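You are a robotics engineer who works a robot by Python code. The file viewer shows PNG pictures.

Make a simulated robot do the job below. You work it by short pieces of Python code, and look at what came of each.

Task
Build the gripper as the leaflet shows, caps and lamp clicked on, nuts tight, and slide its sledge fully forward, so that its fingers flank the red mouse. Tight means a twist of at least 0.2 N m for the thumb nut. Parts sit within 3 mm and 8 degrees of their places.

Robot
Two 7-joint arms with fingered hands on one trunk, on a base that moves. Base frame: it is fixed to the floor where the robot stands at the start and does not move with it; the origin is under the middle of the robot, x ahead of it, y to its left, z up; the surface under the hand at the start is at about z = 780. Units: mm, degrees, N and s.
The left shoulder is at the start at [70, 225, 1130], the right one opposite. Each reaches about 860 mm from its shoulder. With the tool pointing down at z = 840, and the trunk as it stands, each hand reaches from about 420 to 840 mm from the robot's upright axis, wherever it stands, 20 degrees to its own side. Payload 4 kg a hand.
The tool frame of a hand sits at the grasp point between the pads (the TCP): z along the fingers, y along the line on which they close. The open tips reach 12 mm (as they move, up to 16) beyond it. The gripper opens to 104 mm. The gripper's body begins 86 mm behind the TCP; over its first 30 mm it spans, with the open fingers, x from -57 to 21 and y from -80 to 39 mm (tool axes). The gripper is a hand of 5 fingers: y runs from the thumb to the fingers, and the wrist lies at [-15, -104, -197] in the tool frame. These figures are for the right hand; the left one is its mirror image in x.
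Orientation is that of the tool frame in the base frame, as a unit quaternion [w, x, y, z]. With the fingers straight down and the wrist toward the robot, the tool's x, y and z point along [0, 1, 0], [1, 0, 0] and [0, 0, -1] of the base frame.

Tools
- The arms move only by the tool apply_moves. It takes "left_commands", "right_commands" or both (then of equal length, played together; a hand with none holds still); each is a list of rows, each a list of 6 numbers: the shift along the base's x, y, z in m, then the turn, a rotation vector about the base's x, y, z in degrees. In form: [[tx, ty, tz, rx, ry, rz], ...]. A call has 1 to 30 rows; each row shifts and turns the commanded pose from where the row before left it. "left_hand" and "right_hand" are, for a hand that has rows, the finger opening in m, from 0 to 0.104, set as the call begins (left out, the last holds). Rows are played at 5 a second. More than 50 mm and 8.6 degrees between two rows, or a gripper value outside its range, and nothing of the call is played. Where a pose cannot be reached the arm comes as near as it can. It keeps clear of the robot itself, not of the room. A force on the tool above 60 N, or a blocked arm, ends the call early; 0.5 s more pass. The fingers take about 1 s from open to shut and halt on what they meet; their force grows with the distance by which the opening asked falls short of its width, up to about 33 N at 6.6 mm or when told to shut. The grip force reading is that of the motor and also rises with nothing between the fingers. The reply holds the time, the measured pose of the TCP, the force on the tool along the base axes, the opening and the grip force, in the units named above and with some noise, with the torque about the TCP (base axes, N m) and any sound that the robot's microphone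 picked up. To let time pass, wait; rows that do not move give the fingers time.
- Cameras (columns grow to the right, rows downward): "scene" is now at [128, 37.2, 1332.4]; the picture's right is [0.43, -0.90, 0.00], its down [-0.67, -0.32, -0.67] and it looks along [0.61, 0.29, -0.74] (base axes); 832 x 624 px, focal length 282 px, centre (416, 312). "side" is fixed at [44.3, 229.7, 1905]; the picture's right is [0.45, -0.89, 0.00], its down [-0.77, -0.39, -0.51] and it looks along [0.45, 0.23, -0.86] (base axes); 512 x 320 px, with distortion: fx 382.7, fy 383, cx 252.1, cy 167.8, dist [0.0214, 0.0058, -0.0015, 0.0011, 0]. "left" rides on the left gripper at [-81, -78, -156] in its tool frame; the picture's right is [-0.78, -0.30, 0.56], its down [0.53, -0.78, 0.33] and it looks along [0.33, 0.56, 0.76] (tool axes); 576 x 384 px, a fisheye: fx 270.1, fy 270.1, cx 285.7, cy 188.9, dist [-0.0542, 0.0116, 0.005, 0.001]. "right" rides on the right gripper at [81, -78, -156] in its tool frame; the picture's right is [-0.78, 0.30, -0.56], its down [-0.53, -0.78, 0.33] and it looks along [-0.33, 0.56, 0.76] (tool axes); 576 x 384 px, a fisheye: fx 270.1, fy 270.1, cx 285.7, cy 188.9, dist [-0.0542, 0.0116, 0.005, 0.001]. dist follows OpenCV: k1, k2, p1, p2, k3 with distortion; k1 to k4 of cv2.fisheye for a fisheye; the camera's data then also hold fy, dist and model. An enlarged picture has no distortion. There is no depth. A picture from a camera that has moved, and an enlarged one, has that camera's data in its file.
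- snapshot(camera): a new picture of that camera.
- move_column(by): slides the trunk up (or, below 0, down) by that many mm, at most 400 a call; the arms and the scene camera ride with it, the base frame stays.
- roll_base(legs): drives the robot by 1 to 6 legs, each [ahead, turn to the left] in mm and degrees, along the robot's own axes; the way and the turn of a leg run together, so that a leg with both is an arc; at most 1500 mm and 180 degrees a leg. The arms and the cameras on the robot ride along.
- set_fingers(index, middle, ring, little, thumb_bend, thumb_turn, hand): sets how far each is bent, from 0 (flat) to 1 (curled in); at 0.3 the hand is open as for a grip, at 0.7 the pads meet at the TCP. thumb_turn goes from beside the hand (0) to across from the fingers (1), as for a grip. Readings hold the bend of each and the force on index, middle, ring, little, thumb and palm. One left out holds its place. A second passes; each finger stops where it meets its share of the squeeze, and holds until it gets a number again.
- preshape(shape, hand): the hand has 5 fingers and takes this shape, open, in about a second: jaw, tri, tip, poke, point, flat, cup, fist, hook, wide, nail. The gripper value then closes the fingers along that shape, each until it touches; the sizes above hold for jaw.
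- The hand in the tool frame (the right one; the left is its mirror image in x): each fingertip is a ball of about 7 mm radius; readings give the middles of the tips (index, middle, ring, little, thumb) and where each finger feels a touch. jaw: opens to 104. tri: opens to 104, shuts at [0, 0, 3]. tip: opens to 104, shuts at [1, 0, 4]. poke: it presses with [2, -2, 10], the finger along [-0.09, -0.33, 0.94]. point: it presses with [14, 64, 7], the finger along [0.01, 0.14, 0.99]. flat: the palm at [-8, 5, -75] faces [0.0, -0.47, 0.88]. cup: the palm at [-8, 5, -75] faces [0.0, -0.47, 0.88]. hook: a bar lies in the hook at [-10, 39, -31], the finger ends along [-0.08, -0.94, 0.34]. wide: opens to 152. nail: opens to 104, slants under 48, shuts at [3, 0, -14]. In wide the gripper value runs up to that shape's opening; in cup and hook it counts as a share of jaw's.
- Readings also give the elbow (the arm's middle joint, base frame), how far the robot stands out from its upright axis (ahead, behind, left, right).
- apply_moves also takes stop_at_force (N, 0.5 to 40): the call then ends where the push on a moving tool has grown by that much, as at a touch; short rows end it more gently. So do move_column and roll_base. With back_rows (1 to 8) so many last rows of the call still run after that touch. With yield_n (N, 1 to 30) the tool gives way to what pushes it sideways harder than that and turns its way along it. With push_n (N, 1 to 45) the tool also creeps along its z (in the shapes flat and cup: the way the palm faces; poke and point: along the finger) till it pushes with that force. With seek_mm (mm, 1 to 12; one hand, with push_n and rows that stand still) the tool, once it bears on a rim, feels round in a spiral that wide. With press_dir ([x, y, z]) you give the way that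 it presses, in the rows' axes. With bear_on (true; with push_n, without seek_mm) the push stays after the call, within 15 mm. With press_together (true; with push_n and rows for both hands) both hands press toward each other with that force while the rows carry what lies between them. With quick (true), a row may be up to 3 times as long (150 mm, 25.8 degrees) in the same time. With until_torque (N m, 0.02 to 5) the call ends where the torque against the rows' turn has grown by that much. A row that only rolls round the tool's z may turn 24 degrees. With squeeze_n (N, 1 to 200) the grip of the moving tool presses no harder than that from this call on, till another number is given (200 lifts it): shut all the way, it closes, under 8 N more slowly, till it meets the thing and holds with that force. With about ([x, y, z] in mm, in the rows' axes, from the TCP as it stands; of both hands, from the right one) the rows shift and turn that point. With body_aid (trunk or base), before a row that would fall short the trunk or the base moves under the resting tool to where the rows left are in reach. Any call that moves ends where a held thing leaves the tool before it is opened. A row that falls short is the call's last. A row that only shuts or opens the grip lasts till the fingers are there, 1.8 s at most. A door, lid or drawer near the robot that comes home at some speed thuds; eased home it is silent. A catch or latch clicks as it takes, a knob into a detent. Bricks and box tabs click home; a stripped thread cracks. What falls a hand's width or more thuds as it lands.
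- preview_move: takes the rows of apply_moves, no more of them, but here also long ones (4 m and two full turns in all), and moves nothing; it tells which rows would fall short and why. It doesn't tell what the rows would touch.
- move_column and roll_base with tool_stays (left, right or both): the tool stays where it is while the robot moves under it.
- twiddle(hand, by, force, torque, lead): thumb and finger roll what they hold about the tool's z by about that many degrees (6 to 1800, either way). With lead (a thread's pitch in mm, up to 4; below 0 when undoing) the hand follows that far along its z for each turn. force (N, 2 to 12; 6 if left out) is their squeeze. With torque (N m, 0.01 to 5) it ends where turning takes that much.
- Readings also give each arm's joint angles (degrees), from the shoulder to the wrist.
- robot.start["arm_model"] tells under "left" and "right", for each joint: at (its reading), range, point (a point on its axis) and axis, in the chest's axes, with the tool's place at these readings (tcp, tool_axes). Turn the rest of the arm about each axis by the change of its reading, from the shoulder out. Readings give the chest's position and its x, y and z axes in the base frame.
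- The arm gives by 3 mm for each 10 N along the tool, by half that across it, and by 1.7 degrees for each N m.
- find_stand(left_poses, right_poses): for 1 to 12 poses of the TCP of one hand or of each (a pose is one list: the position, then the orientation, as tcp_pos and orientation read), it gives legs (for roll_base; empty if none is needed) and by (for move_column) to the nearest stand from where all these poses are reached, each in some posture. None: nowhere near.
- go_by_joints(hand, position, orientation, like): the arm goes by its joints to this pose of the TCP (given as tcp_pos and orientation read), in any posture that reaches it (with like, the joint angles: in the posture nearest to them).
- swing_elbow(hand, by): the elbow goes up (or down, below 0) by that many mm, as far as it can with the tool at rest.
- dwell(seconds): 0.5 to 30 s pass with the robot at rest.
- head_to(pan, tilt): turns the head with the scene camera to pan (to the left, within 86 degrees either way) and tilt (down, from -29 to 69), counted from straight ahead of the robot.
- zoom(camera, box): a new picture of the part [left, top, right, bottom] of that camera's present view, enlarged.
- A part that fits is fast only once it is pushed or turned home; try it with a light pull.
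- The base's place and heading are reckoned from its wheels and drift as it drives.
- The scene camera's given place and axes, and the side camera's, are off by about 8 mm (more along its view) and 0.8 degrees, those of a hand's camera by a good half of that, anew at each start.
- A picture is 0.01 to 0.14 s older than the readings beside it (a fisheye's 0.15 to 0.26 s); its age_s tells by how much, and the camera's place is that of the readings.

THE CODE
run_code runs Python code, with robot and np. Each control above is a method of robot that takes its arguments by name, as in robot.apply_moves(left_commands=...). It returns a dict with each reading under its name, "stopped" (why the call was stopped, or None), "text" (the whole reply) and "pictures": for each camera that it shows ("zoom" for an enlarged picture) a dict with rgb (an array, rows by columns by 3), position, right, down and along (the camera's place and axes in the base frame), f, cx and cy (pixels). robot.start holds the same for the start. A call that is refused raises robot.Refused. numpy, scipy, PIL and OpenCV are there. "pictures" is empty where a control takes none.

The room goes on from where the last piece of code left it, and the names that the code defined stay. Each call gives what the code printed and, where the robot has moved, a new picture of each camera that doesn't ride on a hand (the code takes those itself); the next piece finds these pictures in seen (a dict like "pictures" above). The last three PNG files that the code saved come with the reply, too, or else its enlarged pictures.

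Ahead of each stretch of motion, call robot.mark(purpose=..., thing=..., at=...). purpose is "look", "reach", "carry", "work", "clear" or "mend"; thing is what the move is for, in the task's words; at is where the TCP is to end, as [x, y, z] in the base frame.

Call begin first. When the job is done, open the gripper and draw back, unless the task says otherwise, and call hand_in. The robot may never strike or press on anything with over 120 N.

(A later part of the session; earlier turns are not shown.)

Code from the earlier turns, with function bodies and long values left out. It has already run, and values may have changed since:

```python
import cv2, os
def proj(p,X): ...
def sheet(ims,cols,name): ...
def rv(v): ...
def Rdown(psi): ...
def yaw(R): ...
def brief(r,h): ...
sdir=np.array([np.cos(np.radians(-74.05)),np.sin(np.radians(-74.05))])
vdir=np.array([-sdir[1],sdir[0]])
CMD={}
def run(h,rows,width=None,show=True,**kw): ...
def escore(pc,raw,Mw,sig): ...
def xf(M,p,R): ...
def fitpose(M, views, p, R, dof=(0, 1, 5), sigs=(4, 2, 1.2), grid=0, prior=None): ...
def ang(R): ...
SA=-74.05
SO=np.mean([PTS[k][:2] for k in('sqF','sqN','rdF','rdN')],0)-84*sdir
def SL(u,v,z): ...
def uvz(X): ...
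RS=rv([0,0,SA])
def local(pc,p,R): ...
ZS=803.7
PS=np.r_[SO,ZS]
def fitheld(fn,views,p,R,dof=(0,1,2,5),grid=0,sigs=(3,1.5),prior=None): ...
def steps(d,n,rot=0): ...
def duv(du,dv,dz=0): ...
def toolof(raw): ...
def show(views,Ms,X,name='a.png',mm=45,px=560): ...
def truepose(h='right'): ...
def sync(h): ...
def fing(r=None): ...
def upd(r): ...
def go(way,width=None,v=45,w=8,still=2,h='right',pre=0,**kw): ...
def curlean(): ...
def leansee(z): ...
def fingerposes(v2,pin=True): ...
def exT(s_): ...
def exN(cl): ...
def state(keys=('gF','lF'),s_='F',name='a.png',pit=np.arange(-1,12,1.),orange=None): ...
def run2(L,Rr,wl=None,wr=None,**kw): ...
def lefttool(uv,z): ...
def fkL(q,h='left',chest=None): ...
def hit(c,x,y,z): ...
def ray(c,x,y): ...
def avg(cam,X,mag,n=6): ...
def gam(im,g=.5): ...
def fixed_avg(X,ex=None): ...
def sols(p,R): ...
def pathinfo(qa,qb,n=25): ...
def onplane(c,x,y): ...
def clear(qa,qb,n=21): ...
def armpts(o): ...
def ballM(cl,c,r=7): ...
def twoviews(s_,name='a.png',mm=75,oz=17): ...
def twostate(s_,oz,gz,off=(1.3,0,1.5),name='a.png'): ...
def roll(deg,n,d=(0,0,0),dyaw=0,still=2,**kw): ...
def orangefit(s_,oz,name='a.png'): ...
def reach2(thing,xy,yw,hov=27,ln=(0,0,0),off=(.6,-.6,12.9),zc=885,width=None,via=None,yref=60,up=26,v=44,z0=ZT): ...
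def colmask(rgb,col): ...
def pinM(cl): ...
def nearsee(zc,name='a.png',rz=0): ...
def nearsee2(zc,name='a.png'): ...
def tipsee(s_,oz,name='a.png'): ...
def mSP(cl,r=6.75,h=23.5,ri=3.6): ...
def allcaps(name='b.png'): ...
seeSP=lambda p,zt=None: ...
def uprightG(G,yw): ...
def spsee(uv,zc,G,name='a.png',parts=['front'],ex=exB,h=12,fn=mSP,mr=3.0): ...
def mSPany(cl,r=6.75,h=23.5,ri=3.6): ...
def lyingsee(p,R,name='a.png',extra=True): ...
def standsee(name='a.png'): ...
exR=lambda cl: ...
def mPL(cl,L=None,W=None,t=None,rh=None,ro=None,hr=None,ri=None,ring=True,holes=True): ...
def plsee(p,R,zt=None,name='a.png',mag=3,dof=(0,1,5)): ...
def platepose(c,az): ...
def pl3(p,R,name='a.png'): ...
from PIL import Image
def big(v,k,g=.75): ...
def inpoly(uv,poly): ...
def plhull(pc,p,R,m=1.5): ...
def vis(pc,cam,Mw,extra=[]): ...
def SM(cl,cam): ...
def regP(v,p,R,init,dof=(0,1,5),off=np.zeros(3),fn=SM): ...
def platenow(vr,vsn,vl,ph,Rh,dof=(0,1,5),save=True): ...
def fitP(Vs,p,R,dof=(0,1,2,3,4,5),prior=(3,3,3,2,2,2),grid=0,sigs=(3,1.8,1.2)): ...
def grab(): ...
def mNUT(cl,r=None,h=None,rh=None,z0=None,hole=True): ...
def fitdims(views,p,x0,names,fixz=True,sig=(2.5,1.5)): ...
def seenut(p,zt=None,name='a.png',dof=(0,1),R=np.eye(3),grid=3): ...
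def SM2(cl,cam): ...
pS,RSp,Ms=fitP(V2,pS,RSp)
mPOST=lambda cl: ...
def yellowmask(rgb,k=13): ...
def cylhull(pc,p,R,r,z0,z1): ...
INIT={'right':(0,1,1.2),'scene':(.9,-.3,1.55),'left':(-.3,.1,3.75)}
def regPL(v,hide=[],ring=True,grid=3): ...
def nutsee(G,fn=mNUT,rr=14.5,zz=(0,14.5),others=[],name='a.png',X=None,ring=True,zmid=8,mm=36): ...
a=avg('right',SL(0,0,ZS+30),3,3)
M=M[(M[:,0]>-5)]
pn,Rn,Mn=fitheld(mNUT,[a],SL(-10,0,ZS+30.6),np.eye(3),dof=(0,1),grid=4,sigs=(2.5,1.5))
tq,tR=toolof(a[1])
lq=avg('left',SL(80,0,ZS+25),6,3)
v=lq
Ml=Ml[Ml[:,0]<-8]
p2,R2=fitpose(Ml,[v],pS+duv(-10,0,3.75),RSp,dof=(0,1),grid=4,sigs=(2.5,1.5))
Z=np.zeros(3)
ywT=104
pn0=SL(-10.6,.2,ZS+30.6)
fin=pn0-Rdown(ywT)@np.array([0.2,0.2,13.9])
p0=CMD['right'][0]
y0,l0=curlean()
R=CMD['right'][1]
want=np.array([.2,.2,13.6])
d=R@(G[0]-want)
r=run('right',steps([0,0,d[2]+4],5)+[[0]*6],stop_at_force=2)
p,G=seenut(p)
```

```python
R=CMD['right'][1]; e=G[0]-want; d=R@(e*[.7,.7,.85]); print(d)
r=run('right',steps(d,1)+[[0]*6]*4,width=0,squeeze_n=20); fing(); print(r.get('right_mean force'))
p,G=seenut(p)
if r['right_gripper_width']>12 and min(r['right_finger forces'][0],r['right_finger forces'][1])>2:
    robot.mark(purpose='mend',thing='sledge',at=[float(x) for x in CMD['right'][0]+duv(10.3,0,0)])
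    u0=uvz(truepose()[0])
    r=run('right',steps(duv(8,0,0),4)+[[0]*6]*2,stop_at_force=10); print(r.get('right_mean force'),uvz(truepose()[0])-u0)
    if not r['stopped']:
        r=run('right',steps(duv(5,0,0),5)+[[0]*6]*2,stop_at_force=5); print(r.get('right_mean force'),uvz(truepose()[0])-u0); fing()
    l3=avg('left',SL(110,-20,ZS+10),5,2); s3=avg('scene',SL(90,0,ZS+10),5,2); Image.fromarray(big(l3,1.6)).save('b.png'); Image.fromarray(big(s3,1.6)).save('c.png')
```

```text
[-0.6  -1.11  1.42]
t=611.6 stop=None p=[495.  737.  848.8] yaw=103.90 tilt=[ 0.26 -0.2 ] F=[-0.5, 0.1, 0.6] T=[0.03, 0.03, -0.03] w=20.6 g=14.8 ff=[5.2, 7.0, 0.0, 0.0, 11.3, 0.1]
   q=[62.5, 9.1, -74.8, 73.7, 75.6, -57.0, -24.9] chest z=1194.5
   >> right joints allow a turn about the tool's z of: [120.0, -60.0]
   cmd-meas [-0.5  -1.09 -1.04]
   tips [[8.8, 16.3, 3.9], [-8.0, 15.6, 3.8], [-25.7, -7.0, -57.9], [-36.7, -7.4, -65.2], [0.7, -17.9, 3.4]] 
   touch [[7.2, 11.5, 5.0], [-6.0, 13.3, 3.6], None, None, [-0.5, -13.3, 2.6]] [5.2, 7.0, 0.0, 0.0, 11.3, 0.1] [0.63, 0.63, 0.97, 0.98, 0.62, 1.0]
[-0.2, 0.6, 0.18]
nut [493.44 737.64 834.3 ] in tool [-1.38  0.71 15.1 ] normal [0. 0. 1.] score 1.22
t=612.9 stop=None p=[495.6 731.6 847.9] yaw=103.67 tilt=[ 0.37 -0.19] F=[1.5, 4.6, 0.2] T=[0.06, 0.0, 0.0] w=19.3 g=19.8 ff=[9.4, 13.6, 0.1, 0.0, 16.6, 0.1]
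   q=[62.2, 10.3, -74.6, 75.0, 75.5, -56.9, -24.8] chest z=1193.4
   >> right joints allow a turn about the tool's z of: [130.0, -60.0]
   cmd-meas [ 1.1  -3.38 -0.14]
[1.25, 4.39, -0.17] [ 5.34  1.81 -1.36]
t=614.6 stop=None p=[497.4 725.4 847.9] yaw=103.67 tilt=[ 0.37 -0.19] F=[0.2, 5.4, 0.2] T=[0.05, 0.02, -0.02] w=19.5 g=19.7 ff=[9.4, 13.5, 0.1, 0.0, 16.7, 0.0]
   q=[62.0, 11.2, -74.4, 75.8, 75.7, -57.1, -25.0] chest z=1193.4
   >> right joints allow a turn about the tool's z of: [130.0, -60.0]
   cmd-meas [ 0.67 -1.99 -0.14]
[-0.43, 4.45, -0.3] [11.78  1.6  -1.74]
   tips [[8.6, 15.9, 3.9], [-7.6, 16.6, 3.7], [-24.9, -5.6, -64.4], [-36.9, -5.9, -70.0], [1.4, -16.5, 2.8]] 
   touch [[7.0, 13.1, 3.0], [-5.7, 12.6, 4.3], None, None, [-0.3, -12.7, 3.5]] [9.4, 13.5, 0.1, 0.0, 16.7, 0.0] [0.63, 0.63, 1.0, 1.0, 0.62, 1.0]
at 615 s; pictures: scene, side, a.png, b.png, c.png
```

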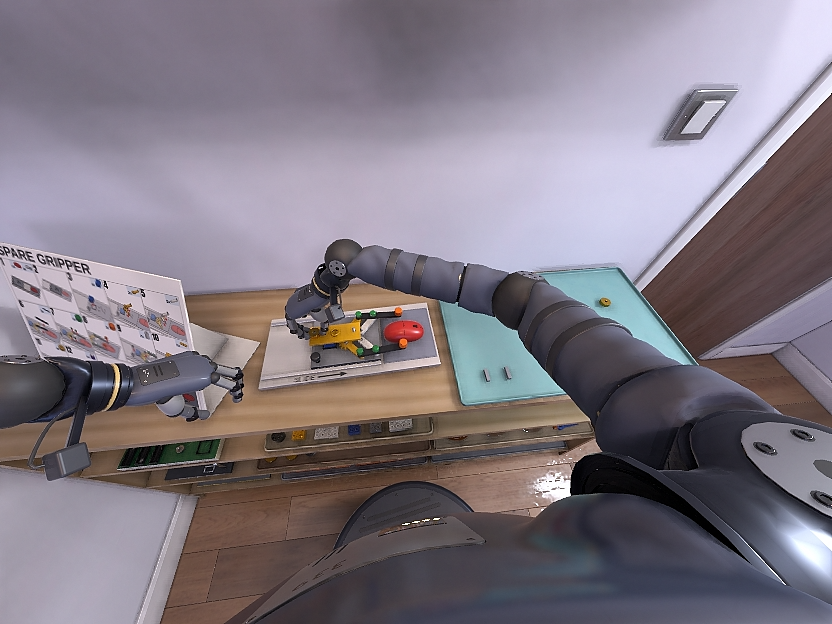

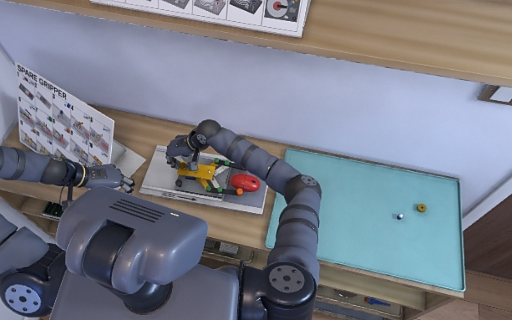

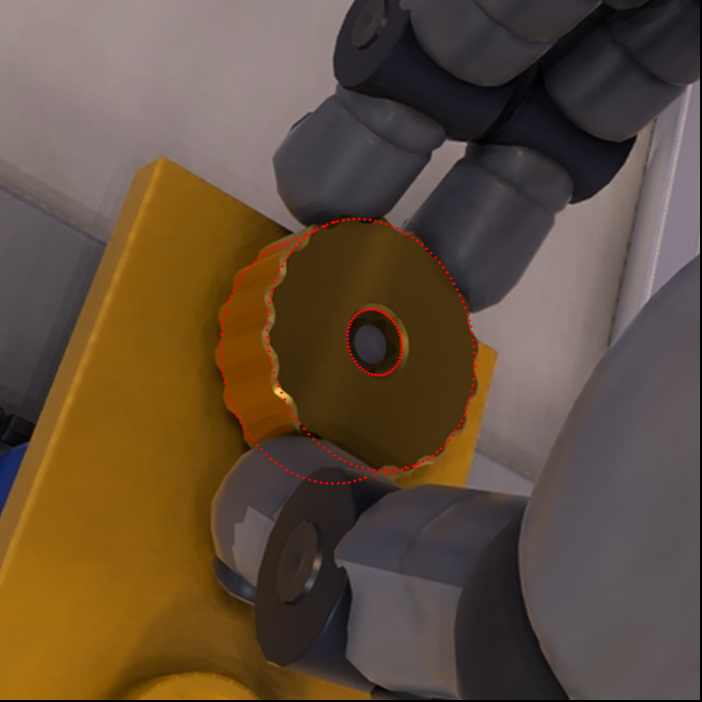

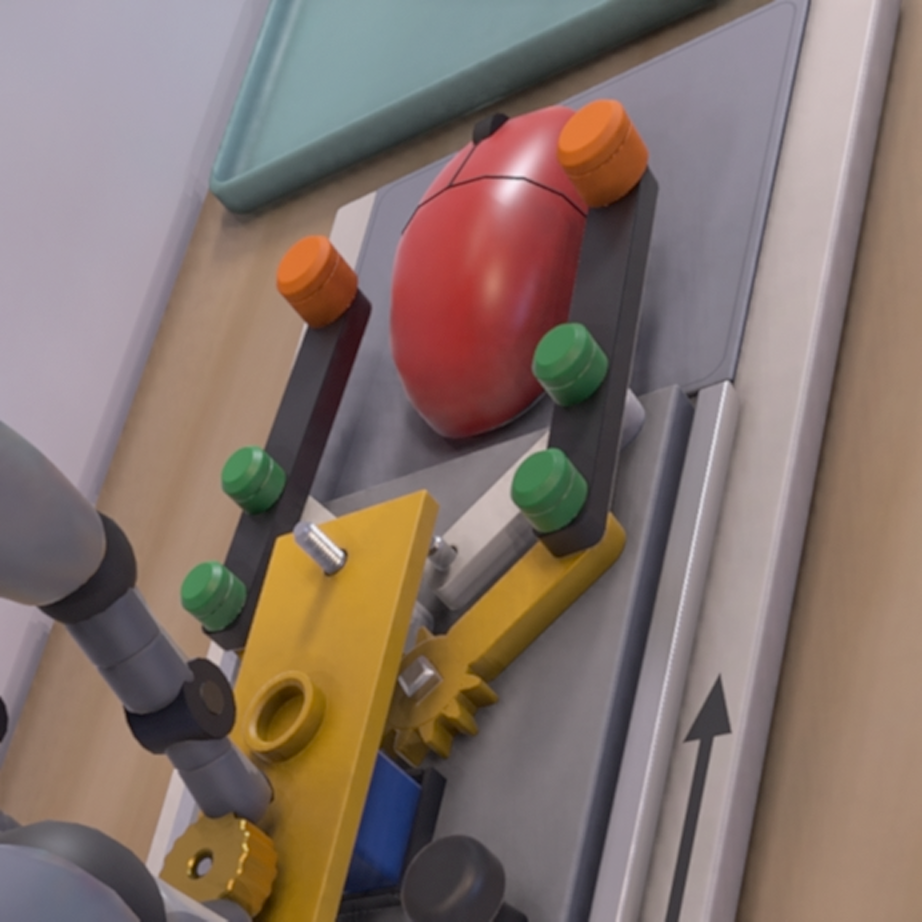

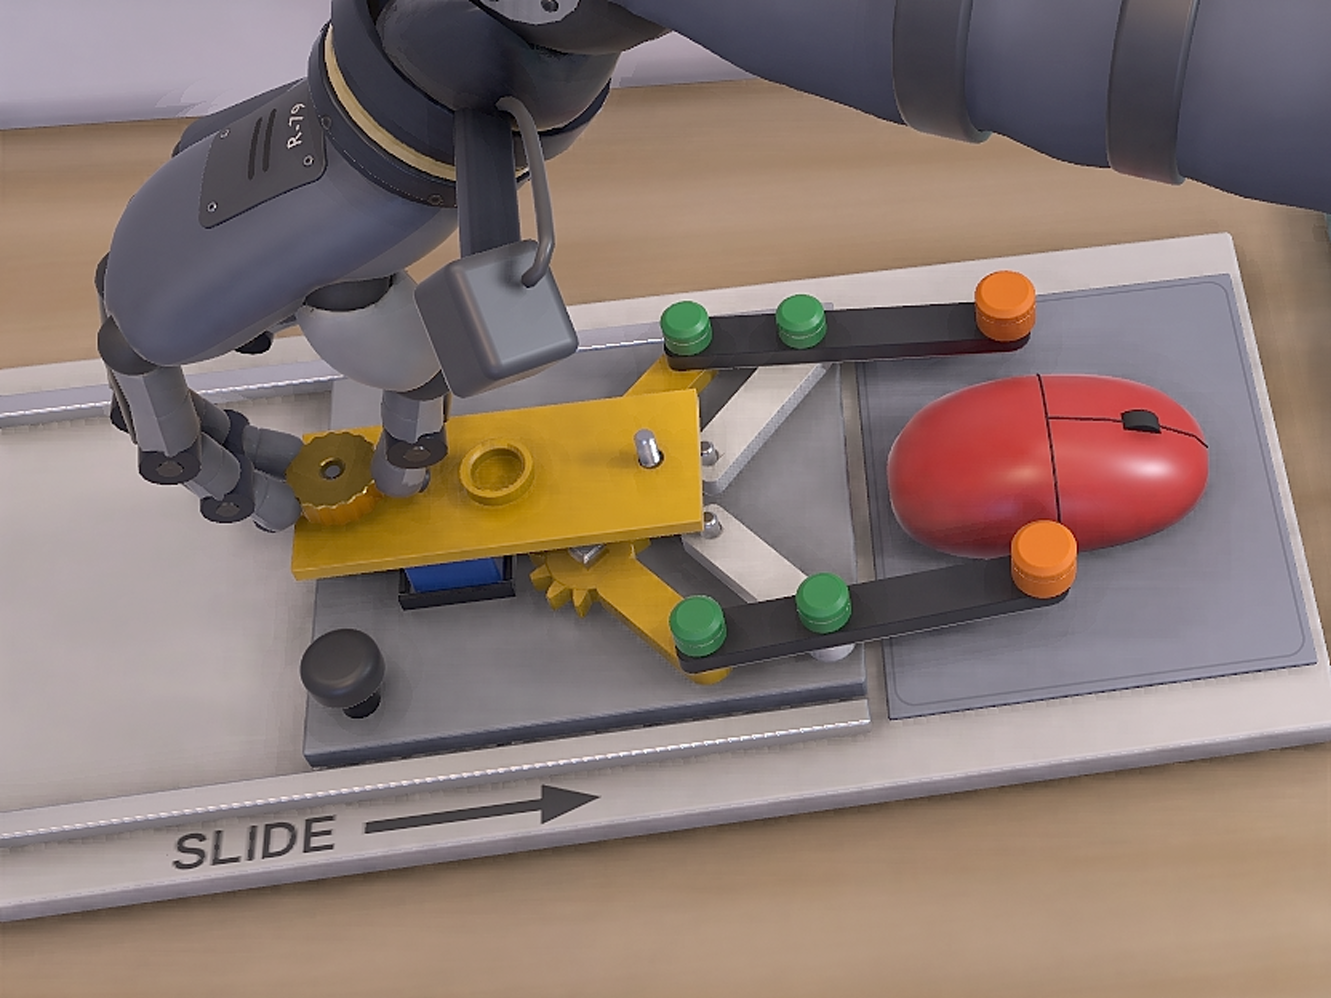

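```python
def sledge_u(n=3):
    out=[]
    for cam,X in(('scene',SL(60,-10,ZS+20)),('left',SL(70,0,ZS+25))):
        v=avg(cam,X,6,n); q=regPL(v,hide=[(SL(0,0,ZS+29),np.eye(3),24,0,40)],grid=3); d=q[3]-np.array(INIT[cam]); out.append((round(float(d[:2]@sdir),2),round(float(d[:2]@vdir),2)))
    print('plate shift (u,v) by scene, left',out); return out
sledge_u()
def turnnut(deg,tq=.3,step=3):
    n=int(deg/step); rows=[[0,0,0,0,0,-float(step)] for _ in range(n)]+[[0]*6]*2
    y0=yaw(truepose()[1]); r=upd(robot.apply_moves(right_commands=rows,until_torque=tq)); brief(r,'right'); fing(); print('turned',y0-yaw(truepose()[1]),'mean F',r.get('right_mean force')); 
    return r
robot.mark(purpose='work',thing='thumb nut',at=[float(x) for x in truepose()[0]])
nb0=avg('scene',SL(0,0,ZS+43),6,3)
r=run('right',[[0]*6]*2,width=0,squeeze_n=30); fing()
r=turnnut(45)
nb1=avg('scene',SL(0,0,ZS+43),6,3)
def crop(v,X,h=50,k=6,g=.6):
    u=proj(v[0],X)[0].astype(int); return cv2.resize(np.pad(gam(v[1]['rgb'],g),((h,h),(h,h),(0,0)))[u[1]:u[1]+2*h,u[0]:u[0]+2*h],None,fx=k,fy=k,interpolation=cv2.INTER_CUBIC)
sheet([crop(v,SL(0,0,ZS+43),70,6) for v in(nb0,nb1)],2,'a.png')
```

```text
plate shift (u,v) by scene, left [(0.59, -0.11), (0.41, -0.31)]
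t=615.4 stop=None p=[498.6 725.1 847.9] yaw=103.67 tilt=[ 0.35 -0.07] F=[1.5, 3.4, 0.4] T=[0.04, 0.04, 0.01] w=17.7 g=30.0 ff=[17.7, 19.1, 0.0, 0.0, 24.2, 0.0]
   q=[62.0, 11.3, -74.4, 75.7, 75.8, -57.1, -25.1] chest z=1193.5
   >> right joints allow a turn about the tool's z of: [130.0, -60.0]
   cmd-meas [-0.53 -1.69 -0.14]
   tips [[9.6, 16.7, 4.2], [-13.1, 12.1, 3.0], [-25.5, -3.8, -65.2], [-36.9, -5.9, -70.0], [1.8, -15.4, 2.5]] 
   touch [[8.3, 14.3, 4.9], [-9.6, 9.8, 3.2], None, None, [1.6, -10.8, 1.9]] [17.7, 19.1, 0.0, 0.0, 24.2, 0.0] [0.62, 0.67, 1.0, 1.0, 0.62, 1.0]
t=619.9 stop=stopped in row 17 (right hand): the held thing left the tool; the commanded pose is now the measured one p=[511.2 723.2 849.6] yaw=57.37 tilt=[ 0.25 -0.79] F=[5.1, 6.0, -1.4] T=[0.0, -0.04, -0.14] w=0.5 g=30.2 ff=[7.6, 0.0, 0.0, 0.0, 0.0, 0.0]
   q=[57.4, 10.9, -74.4, 88.5, 34.0, -66.9, 39.9] chest z=1195.5
   >> right joints allow a turn about the tool's z of: [80.0, -110.0]
   >> stopped in row 17 (right hand): the held thing left the tool; the commanded pose is now the measured one
   tips [[12.7, 2.3, 1.7], [-9.9, -9.6, -3.9], [-25.5, -3.8, -65.2], [-36.9, -5.9, -70.0], [2.6, 19.3, -10.2]] 
   touch [[14.9, -1.0, 2.3], None, None, None, None] [7.6, 0.0, 0.0, 0.0, 0.0, 0.0] [0.71, 0.76, 1.0, 1.0, 0.84, 1.0]
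turned 46.21944207982608 mean F [16.17, 3.87, -0.29]
at 620 s; pictures: scene, side, a.png
```

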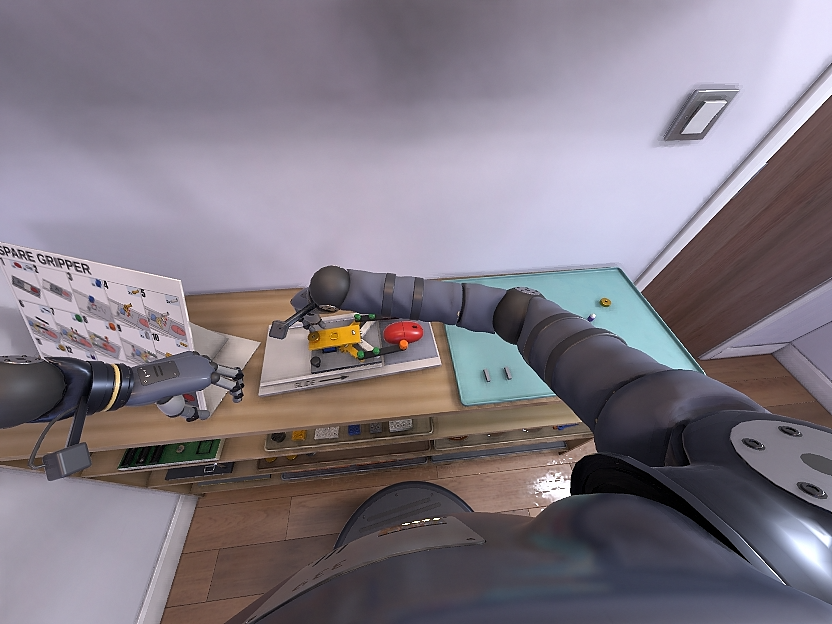

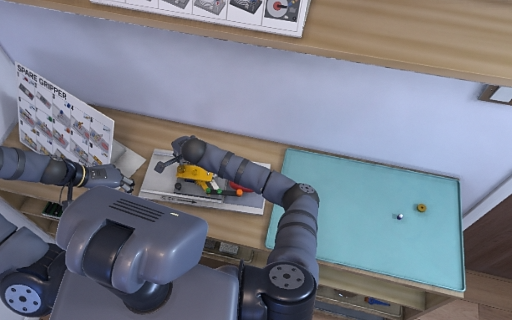

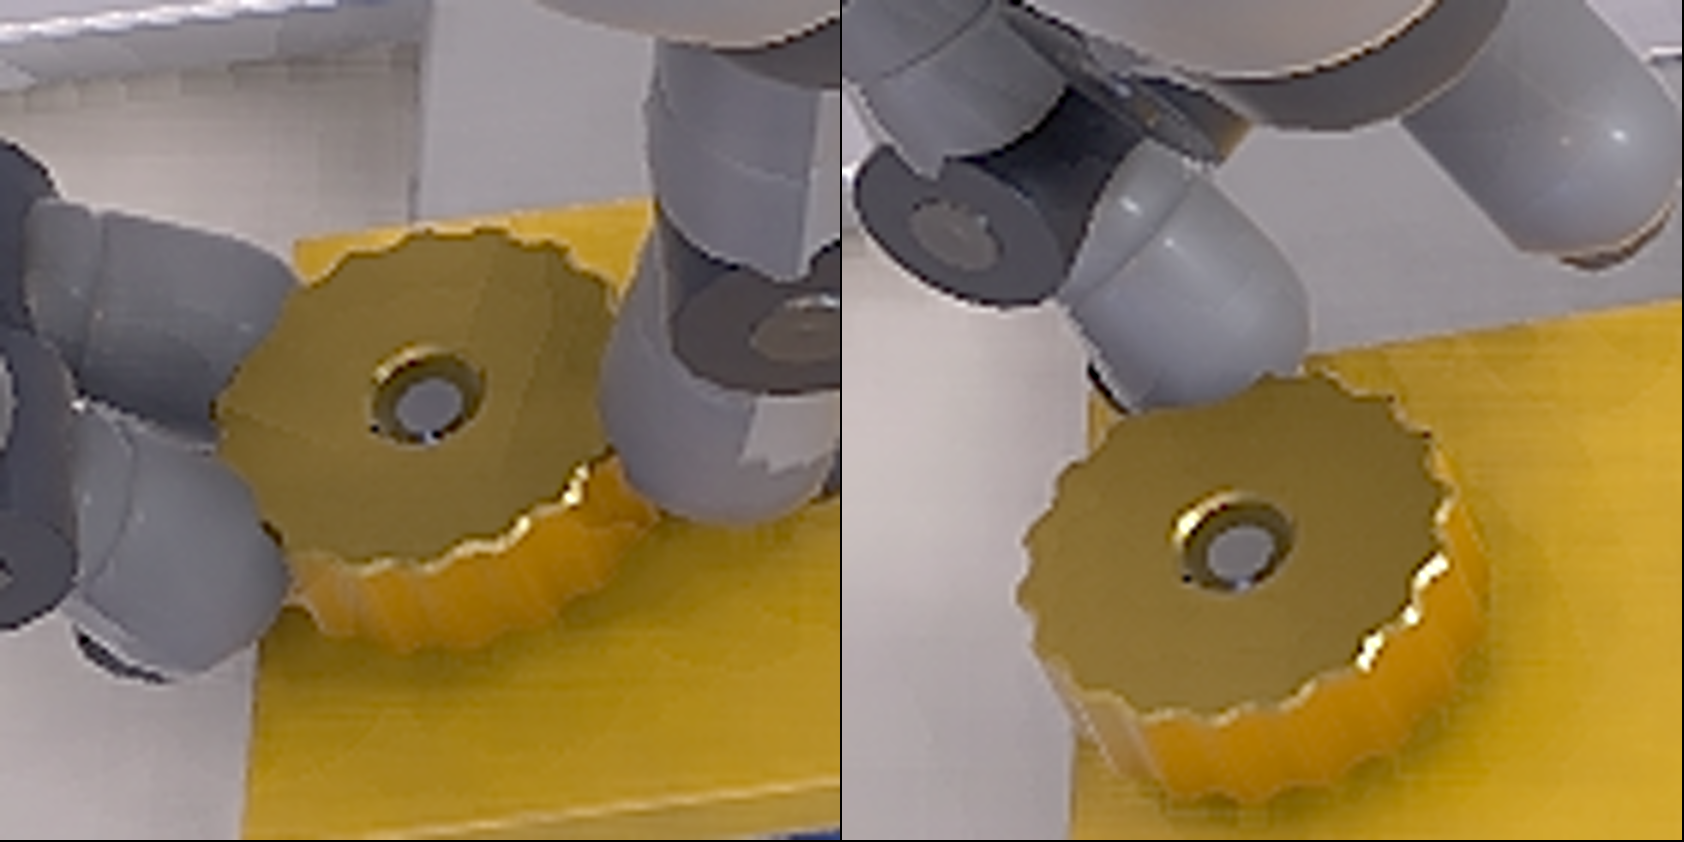

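```python
print(r['text'])
a=avg('right',SL(10,-10,ZS+35),2.2,2); l3=avg('left',SL(70,-10,ZS+25),4,2); s3=avg('scene',SL(70,0,ZS+10),3.6,2)
Image.fromarray(big(a,2)).save('a.png'); Image.fromarray(big(l3,1.8)).save('b.png'); Image.fromarray(big(s3,1.8)).save('c.png')
```

```text
time: 619.9
left_tcp_pos: [298.9, 809.7, 905.0]
left_orientation: [-0.001, 0.907, 0.422, -0.007]
left_contact_force: [0.2, 0.7, 0.2]
left_mean force: [0.09, 0.38, -0.02]
left_ft_torque: [0.01, 0.01, 0.0]
left_gripper_width: 35.7
left_grasp_force: 0.0
left_shape: tri
left_bend: [0.56, 0.56, 0.95, 0.96, 0.56, 1.0]
left_finger forces: [0.0, 0.0, 0.0, 0.0, 0.0, 0.0]
left_fingertips: [[-8.5, 25.1, 4.2], [9.0, 26.2, 4.3], [24.7, -7.1, -56.2], [36.2, -9.2, -62.1], [-0.5, -25.4, 3.0]]
left_joint angles: [-37.3, 132.7, -3.0, 127.5, 18.9, 8.7, 64.6]
left_elbow: [66.7, 944.3, 1359.4]
right_tcp_pos: [511.2, 723.2, 849.6]
right_orientation: [0.006, 0.281, 0.96, 0.004]
right_contact_force: [5.1, 6.0, -1.4]
right_mean force: [16.17, 3.87, -0.29]
right_ft_torque: [0.0, -0.04, -0.14]
right_gripper_width: 0.5
right_grasp_force: 30.2
right_shape: tri
right_bend: [0.71, 0.76, 1.0, 1.0, 0.84, 1.0]
right_finger forces: [7.6, 0.0, 0.0, 0.0, 0.0, 0.0]
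right_fingertips: [[12.7, 2.3, 1.7], [-9.9, -9.6, -3.9], [-25.5, -3.8, -65.2], [-36.9, -5.9, -70.0], [2.6, 19.3, -10.2]]
right_touch: [[14.9, -1.0, 2.3], -, -, -, -]
right_joint angles: [57.4, 10.9, -74.4, 88.5, 34.0, -66.9, 39.9]
right_elbow: [469.1, 316.1, 1021.9]
right joints allow a turn about the tool's z of: [80.0, -110.0]
trunk travel left (down, up): [-689.0, 251.0]
robot x, y, heading: [41.2, 428.1, 22.5]
stands out: [599.0, 270.0, 549.0, 335.0]
chest position: [43.9, 431.8, 1195.5]
chest axes: [[0.9228, 0.3853, -0.0014], [-0.3853, 0.9228, -0.0006], [0.001, 0.0011, 1.0]]
head pan, tilt: [-15.0, 52.1]
stopped in row 17 (right hand): the held thing left the tool; the commanded pose is now the measured one
at 620 s; pictures: a.png, b.png, c.png
```

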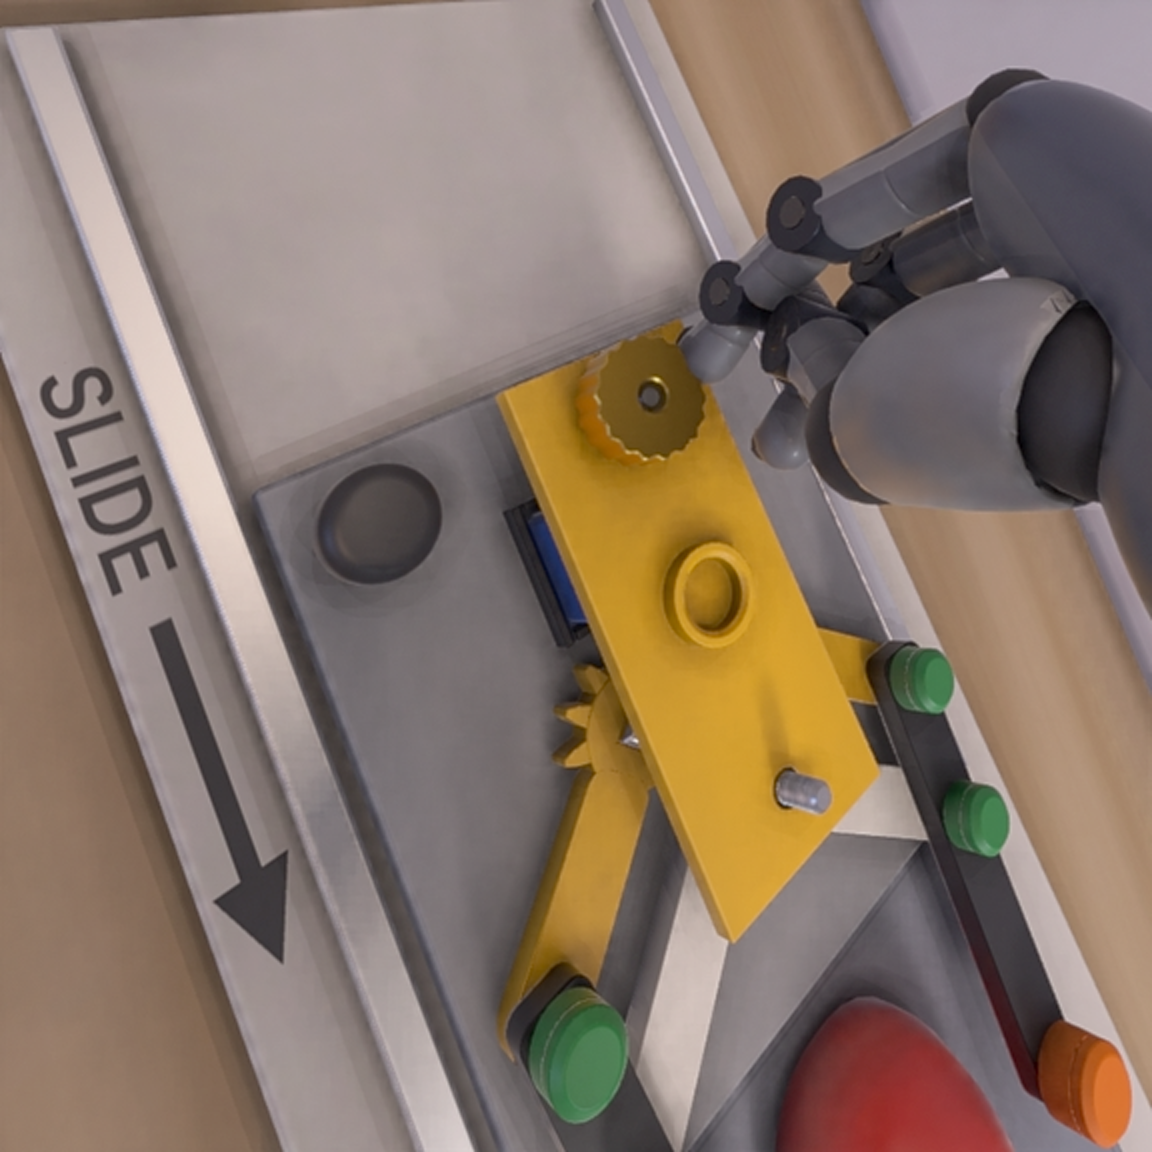

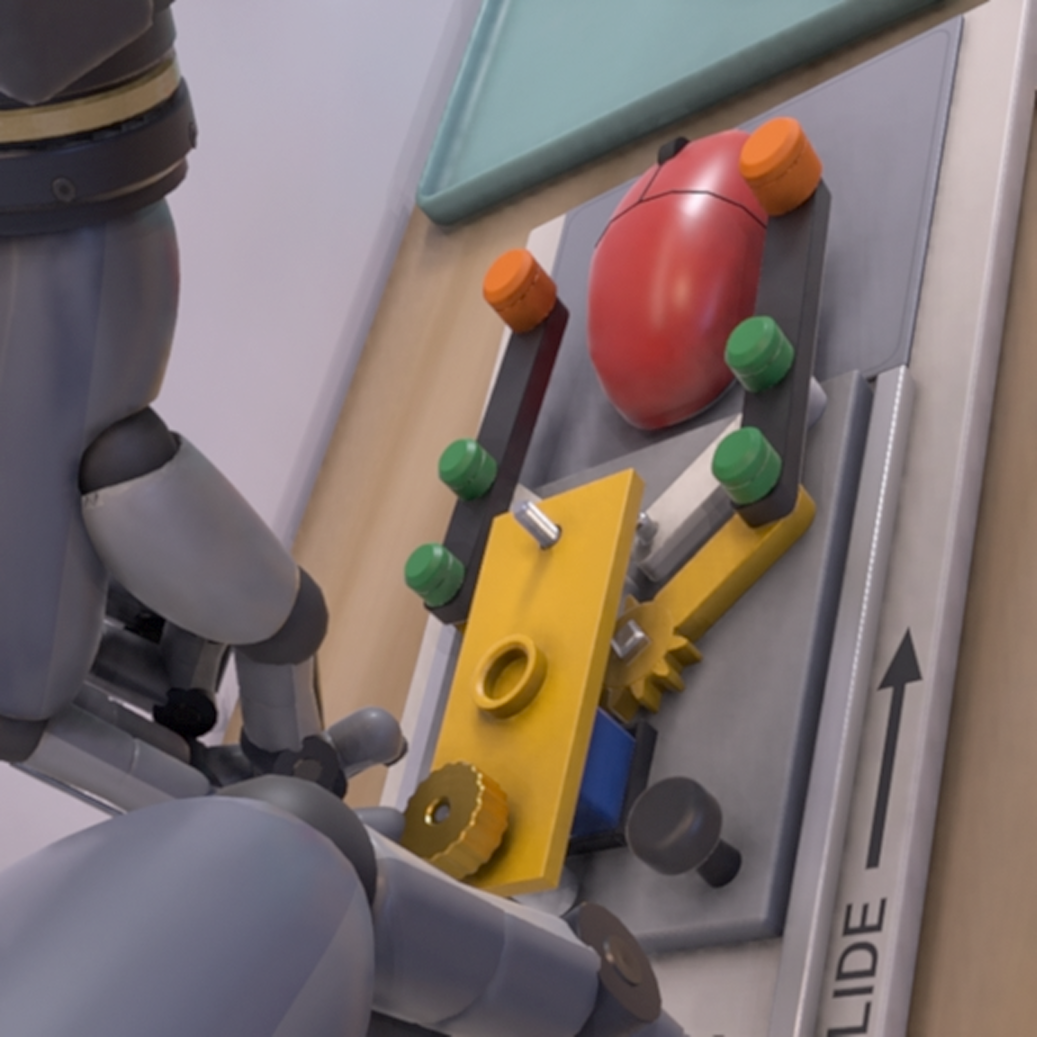

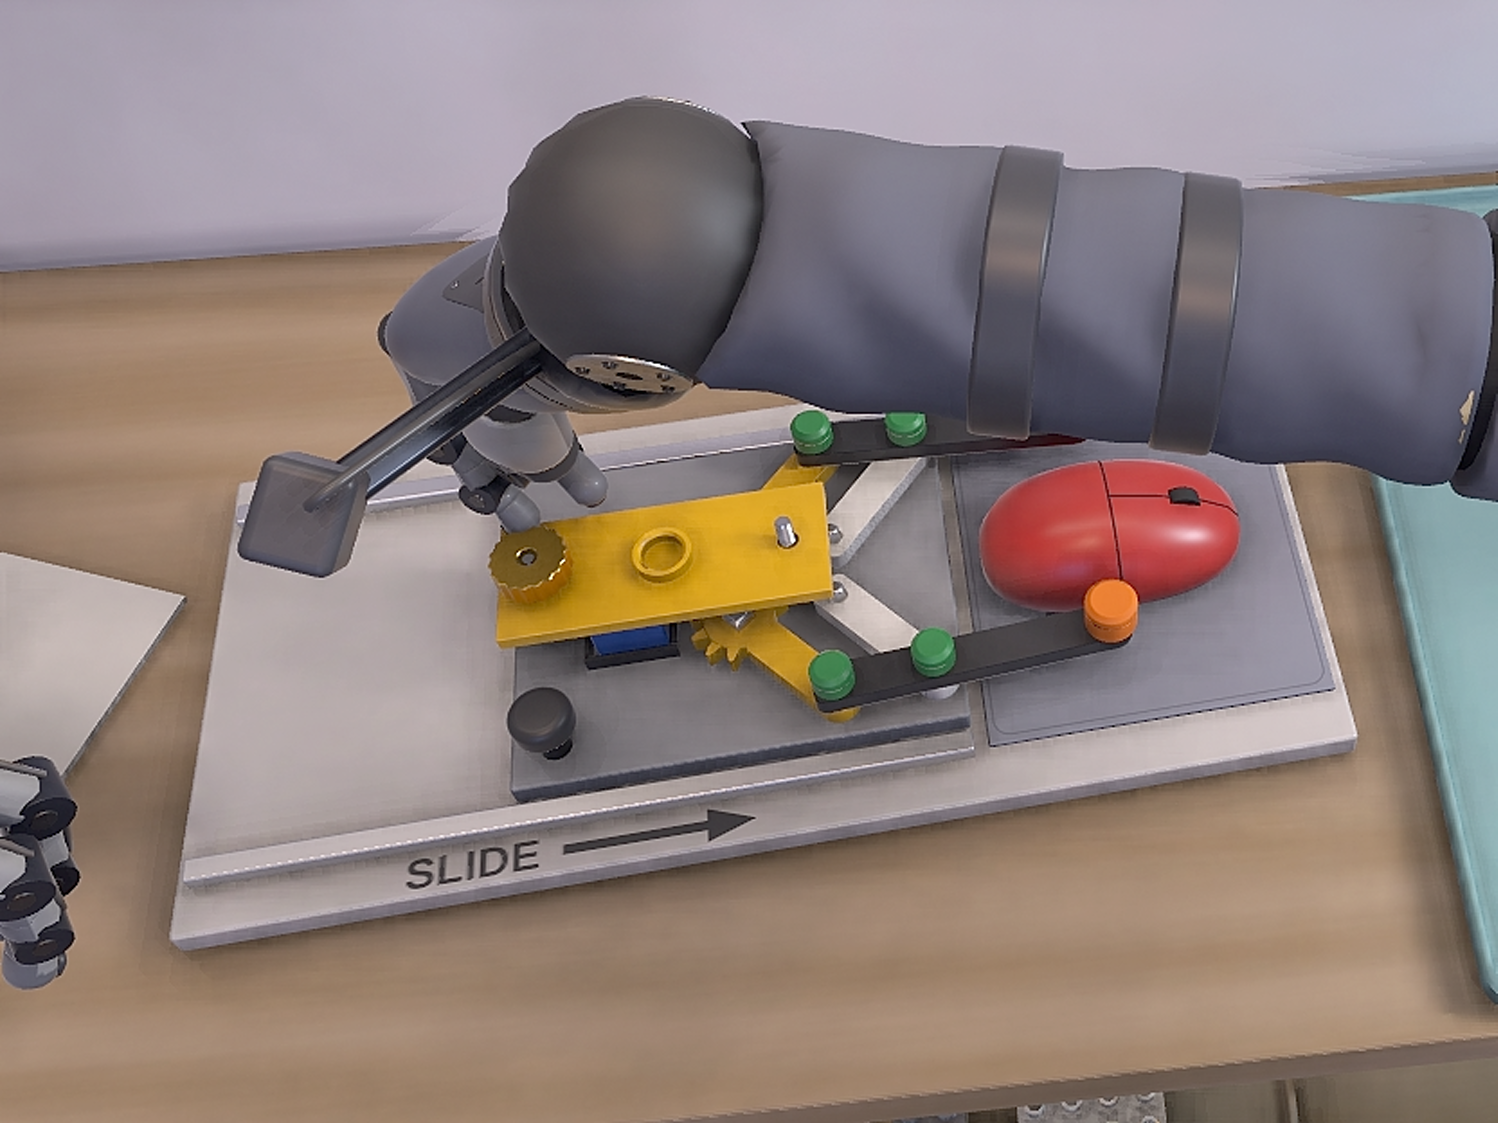

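```python
sync('right'); p0,R0=CMD['right']
robot.mark(purpose='mend',thing='thumb nut',at=[float(x) for x in SL(0,-9,ZS+66)])
away=-R0[:,0]*3+R0[:,1]*1.5
r=run('right',steps(away+[0,0,2],1)+steps([0,0,8],2)+steps([0,0,9],2),width=40,squeeze_n=18); fing()
sN=avg('scene',SL(60,-15,ZS+20),6,3); lN=avg('left',SL(60,-10,ZS+25),6,3); rN=avg('right',SL(30,-10,ZS+25),2.3,3)
res={}
for v in(sN,lN,rN):
    cam=v[1]['cam']; best=None
    for da in(1,2,3):
        Rg=rv([0,0,da])@RSp; M=mPL(local(v[0],pS,Rg)); M=M[~((M[:,0]>28)&(np.abs(M[:,1])<20))]
        p,R=fitpose(M,[v],pS+duv(1,-7,0)+INIT[cam],Rg,dof=(0,1),grid=4,sigs=(2.5,)); p,R=fitpose(M,[v],p,R,dof=(0,1,5),sigs=(2,1.2)); sc_=escore(v[0],v[1],xf(M,p,R),1.2)
        if best is None or sc_>best[0]: best=(sc_,p,R,M)
    sc_,p,R,M=best; res[cam]=(p-INIT[cam],R,xf(M,p,R)); print(cam,round(sc_,2),uvz(p-INIT[cam])-[0,0,ZS],ang(R)-ang(RSp))
show([sN,lN,rN],[res[c][2] for c in('scene','left','right')],res['scene'][0],mm=72,px=660)
print(PS,SL(0,0,ZS),ang(RS),SA,SO,sdir,vdir)
```

```text
t=621.4 stop=None p=[510.2 721.9 868.2] yaw=57.95 tilt=[-0.02 -0.47] F=[0.6, -0.6, -0.1] T=[0.02, 0.0, 0.0] w=38.9 g=0.1 ff=[0.0, 0.0, 0.1, 0.0, 0.0, 0.1]
   q=[58.7, 11.1, -73.3, 90.0, 35.9, -68.9, 39.0] chest z=1194.0
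   >> right joints allow a turn about the tool's z of: [100.0, -110.0]
   cmd-meas [4.1  3.43 0.55]
   tips [[9.8, 26.5, 3.8], [-9.8, 26.8, 4.2], [-25.1, -7.1, -55.6], [-35.4, -7.8, -62.3], [-0.5, -26.2, 3.2]] 
   touch None [0.0, 0.0, 0.1, 0.0, 0.0, 0.1] [0.55, 0.55, 0.95, 0.96, 0.55, 1.0]
scene 1.59 [43.28 -9.2  29.07] 2.0379622167495484
left 1.36 [ 41.08 -10.15  29.07] 1.8661978581551466
right 1.48 [42.44 -9.09 29.07] 2.2753723256394096
[497.02 725.97 803.7 ] [497.02 725.97 803.7 ] -74.05 -74.05 [497.02 725.97] [ 0.27 -0.96] [0.96 0.27]
at 621 s; pictures: scene, side, a.png
```

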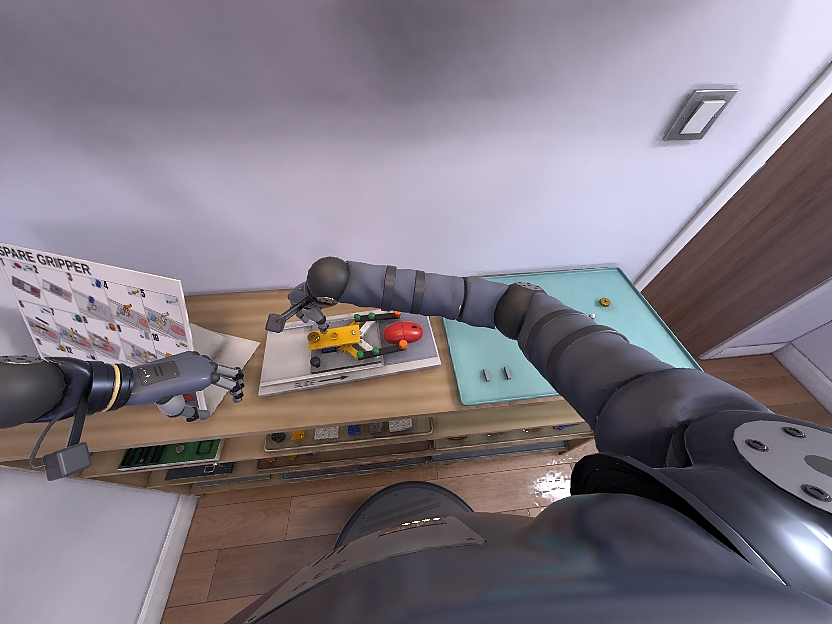

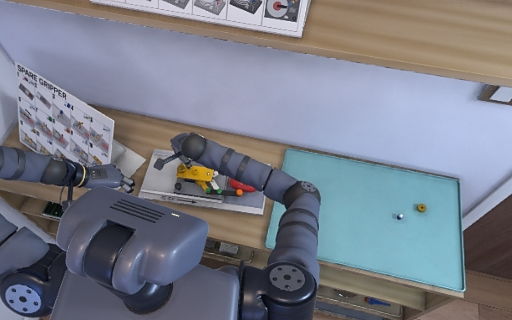

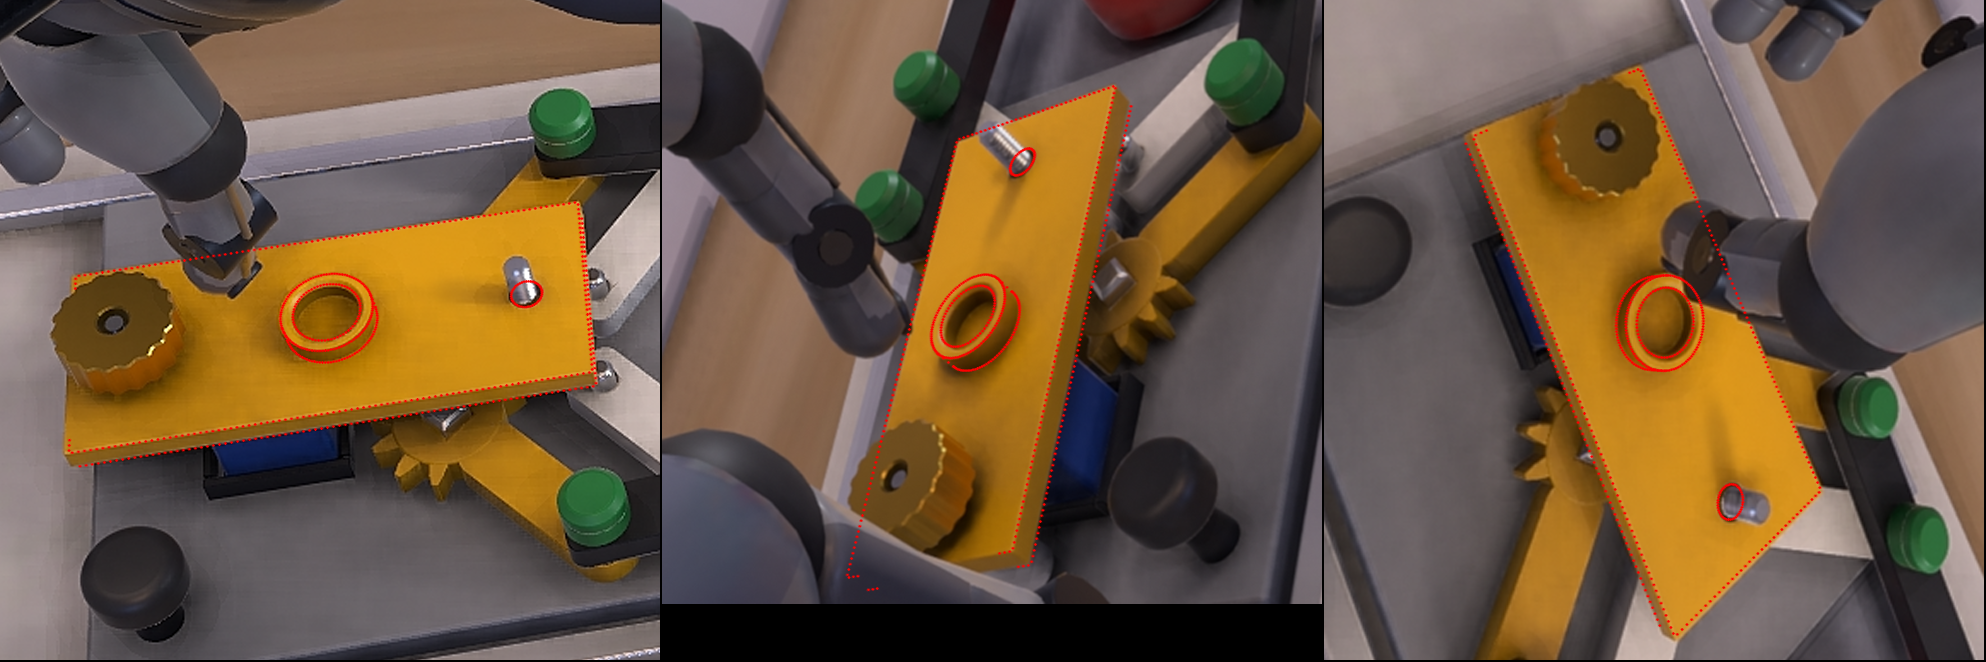

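```python
def reframe(pnew,dang):
    global SO,sdir,vdir,SA,PS,RS,pS,RSp
    Q=rv([0,0,dang]); PS=pnew+Q@(PS-pS); PS[2]=ZS; SO=PS[:2].copy(); SA=SA+dang; RS=Q@RS; RSp=Q@RSp; pS=np.r_[pnew[:2],pS[2]]
    sdir=RS[:2,0].copy(); vdir=RS[:2,1].copy()
print(RS, sdir, vdir)
reframe(res['scene'][0].copy(),2.04); print(RS,SO,uvz(pS))
INIT['left']=tuple(np.array(INIT['left'])+res['left'][0]-pS); INIT['right']=tuple(np.array(INIT['right'])+res['right'][0]-pS); print(INIT)
sync('right'); ywT=102
p,G=seenut(SL(-.3,0,ZS+30.6)+[INIT['right'][0],INIT['right'][1],0],grid=3)
fin=p-Rdown(ywT)@np.array([0.2,0.2,13.6]); p0=CMD['right'][0]; y0,l0=curlean()
robot.mark(purpose='mend',thing='thumb nut',at=[float(x) for x in fin])
r=go([((p0+fin)/2*[1,1,0]+[0,0,fin[2]+21],(y0+ywT)/2,Z),(fin+[0,0,18],ywT,Z),(fin+[0,0,15],ywT,Z)],v=20,w=8,still=3,width=35); fing()
p,G=seenut(p,grid=3)
```

```text
[[ 0.27  0.96  0.  ]
 [-0.96  0.27 -0.  ]
 [-0.    0.    1.  ]] [ 0.27 -0.96] [0.96 0.27]
[[ 0.31  0.95  0.  ]
 [-0.95  0.31  0.  ]
 [ 0.    0.    1.  ]] [486.16 723.55] [ 43.98   0.35 832.77]
{'right': (np.float64(-0.12566423103322677), np.float64(1.8351027638191226), np.float64(1.2000000000000455)), 'scene': (0.9, -0.3, 1.55), 'left': (np.float64(-1.8245263610269262), np.float64(1.9522897921086724), np.float64(3.75))}
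nut [486.21 726.08 834.3 ] in tool [21.42 -9.83 34.12] normal [0. 0. 1.] score 1.29
rows 10 wall 128
t=623.5 stop=None p=[488.7 725.3 863.8] yaw=102.06 tilt=[0.23 0.02] F=[0.5, 0.4, 1.0] T=[-0.03, -0.01, 0.01] w=35.4 g=0.0 ff=[0.0, 0.1, 0.0, 0.0, 0.0, 0.0]
   q=[62.9, 11.7, -74.5, 79.2, 73.8, -58.0, -19.4] chest z=1194.4
   >> right joints allow a turn about the tool's z of: [140.0, -70.0]
   cmd-meas [-2.25  0.62 -0.9 ]
   tips [[8.9, 24.0, 4.1], [-8.8, 23.7, 3.6], [-25.1, -7.1, -55.6], [-35.4, -7.8, -62.3], [0.1, -24.1, 3.0]] 
   touch None [0.0, 0.1, 0.0, 0.0, 0.0, 0.0] [0.57, 0.57, 0.95, 0.96, 0.56, 1.0]
nut [484.33 724.88 834.3 ] in tool [ 1.77 -0.55 29.13] normal [0. 0. 1.] score 1.39
at 624 s; pictures: scene, side, a.png
```

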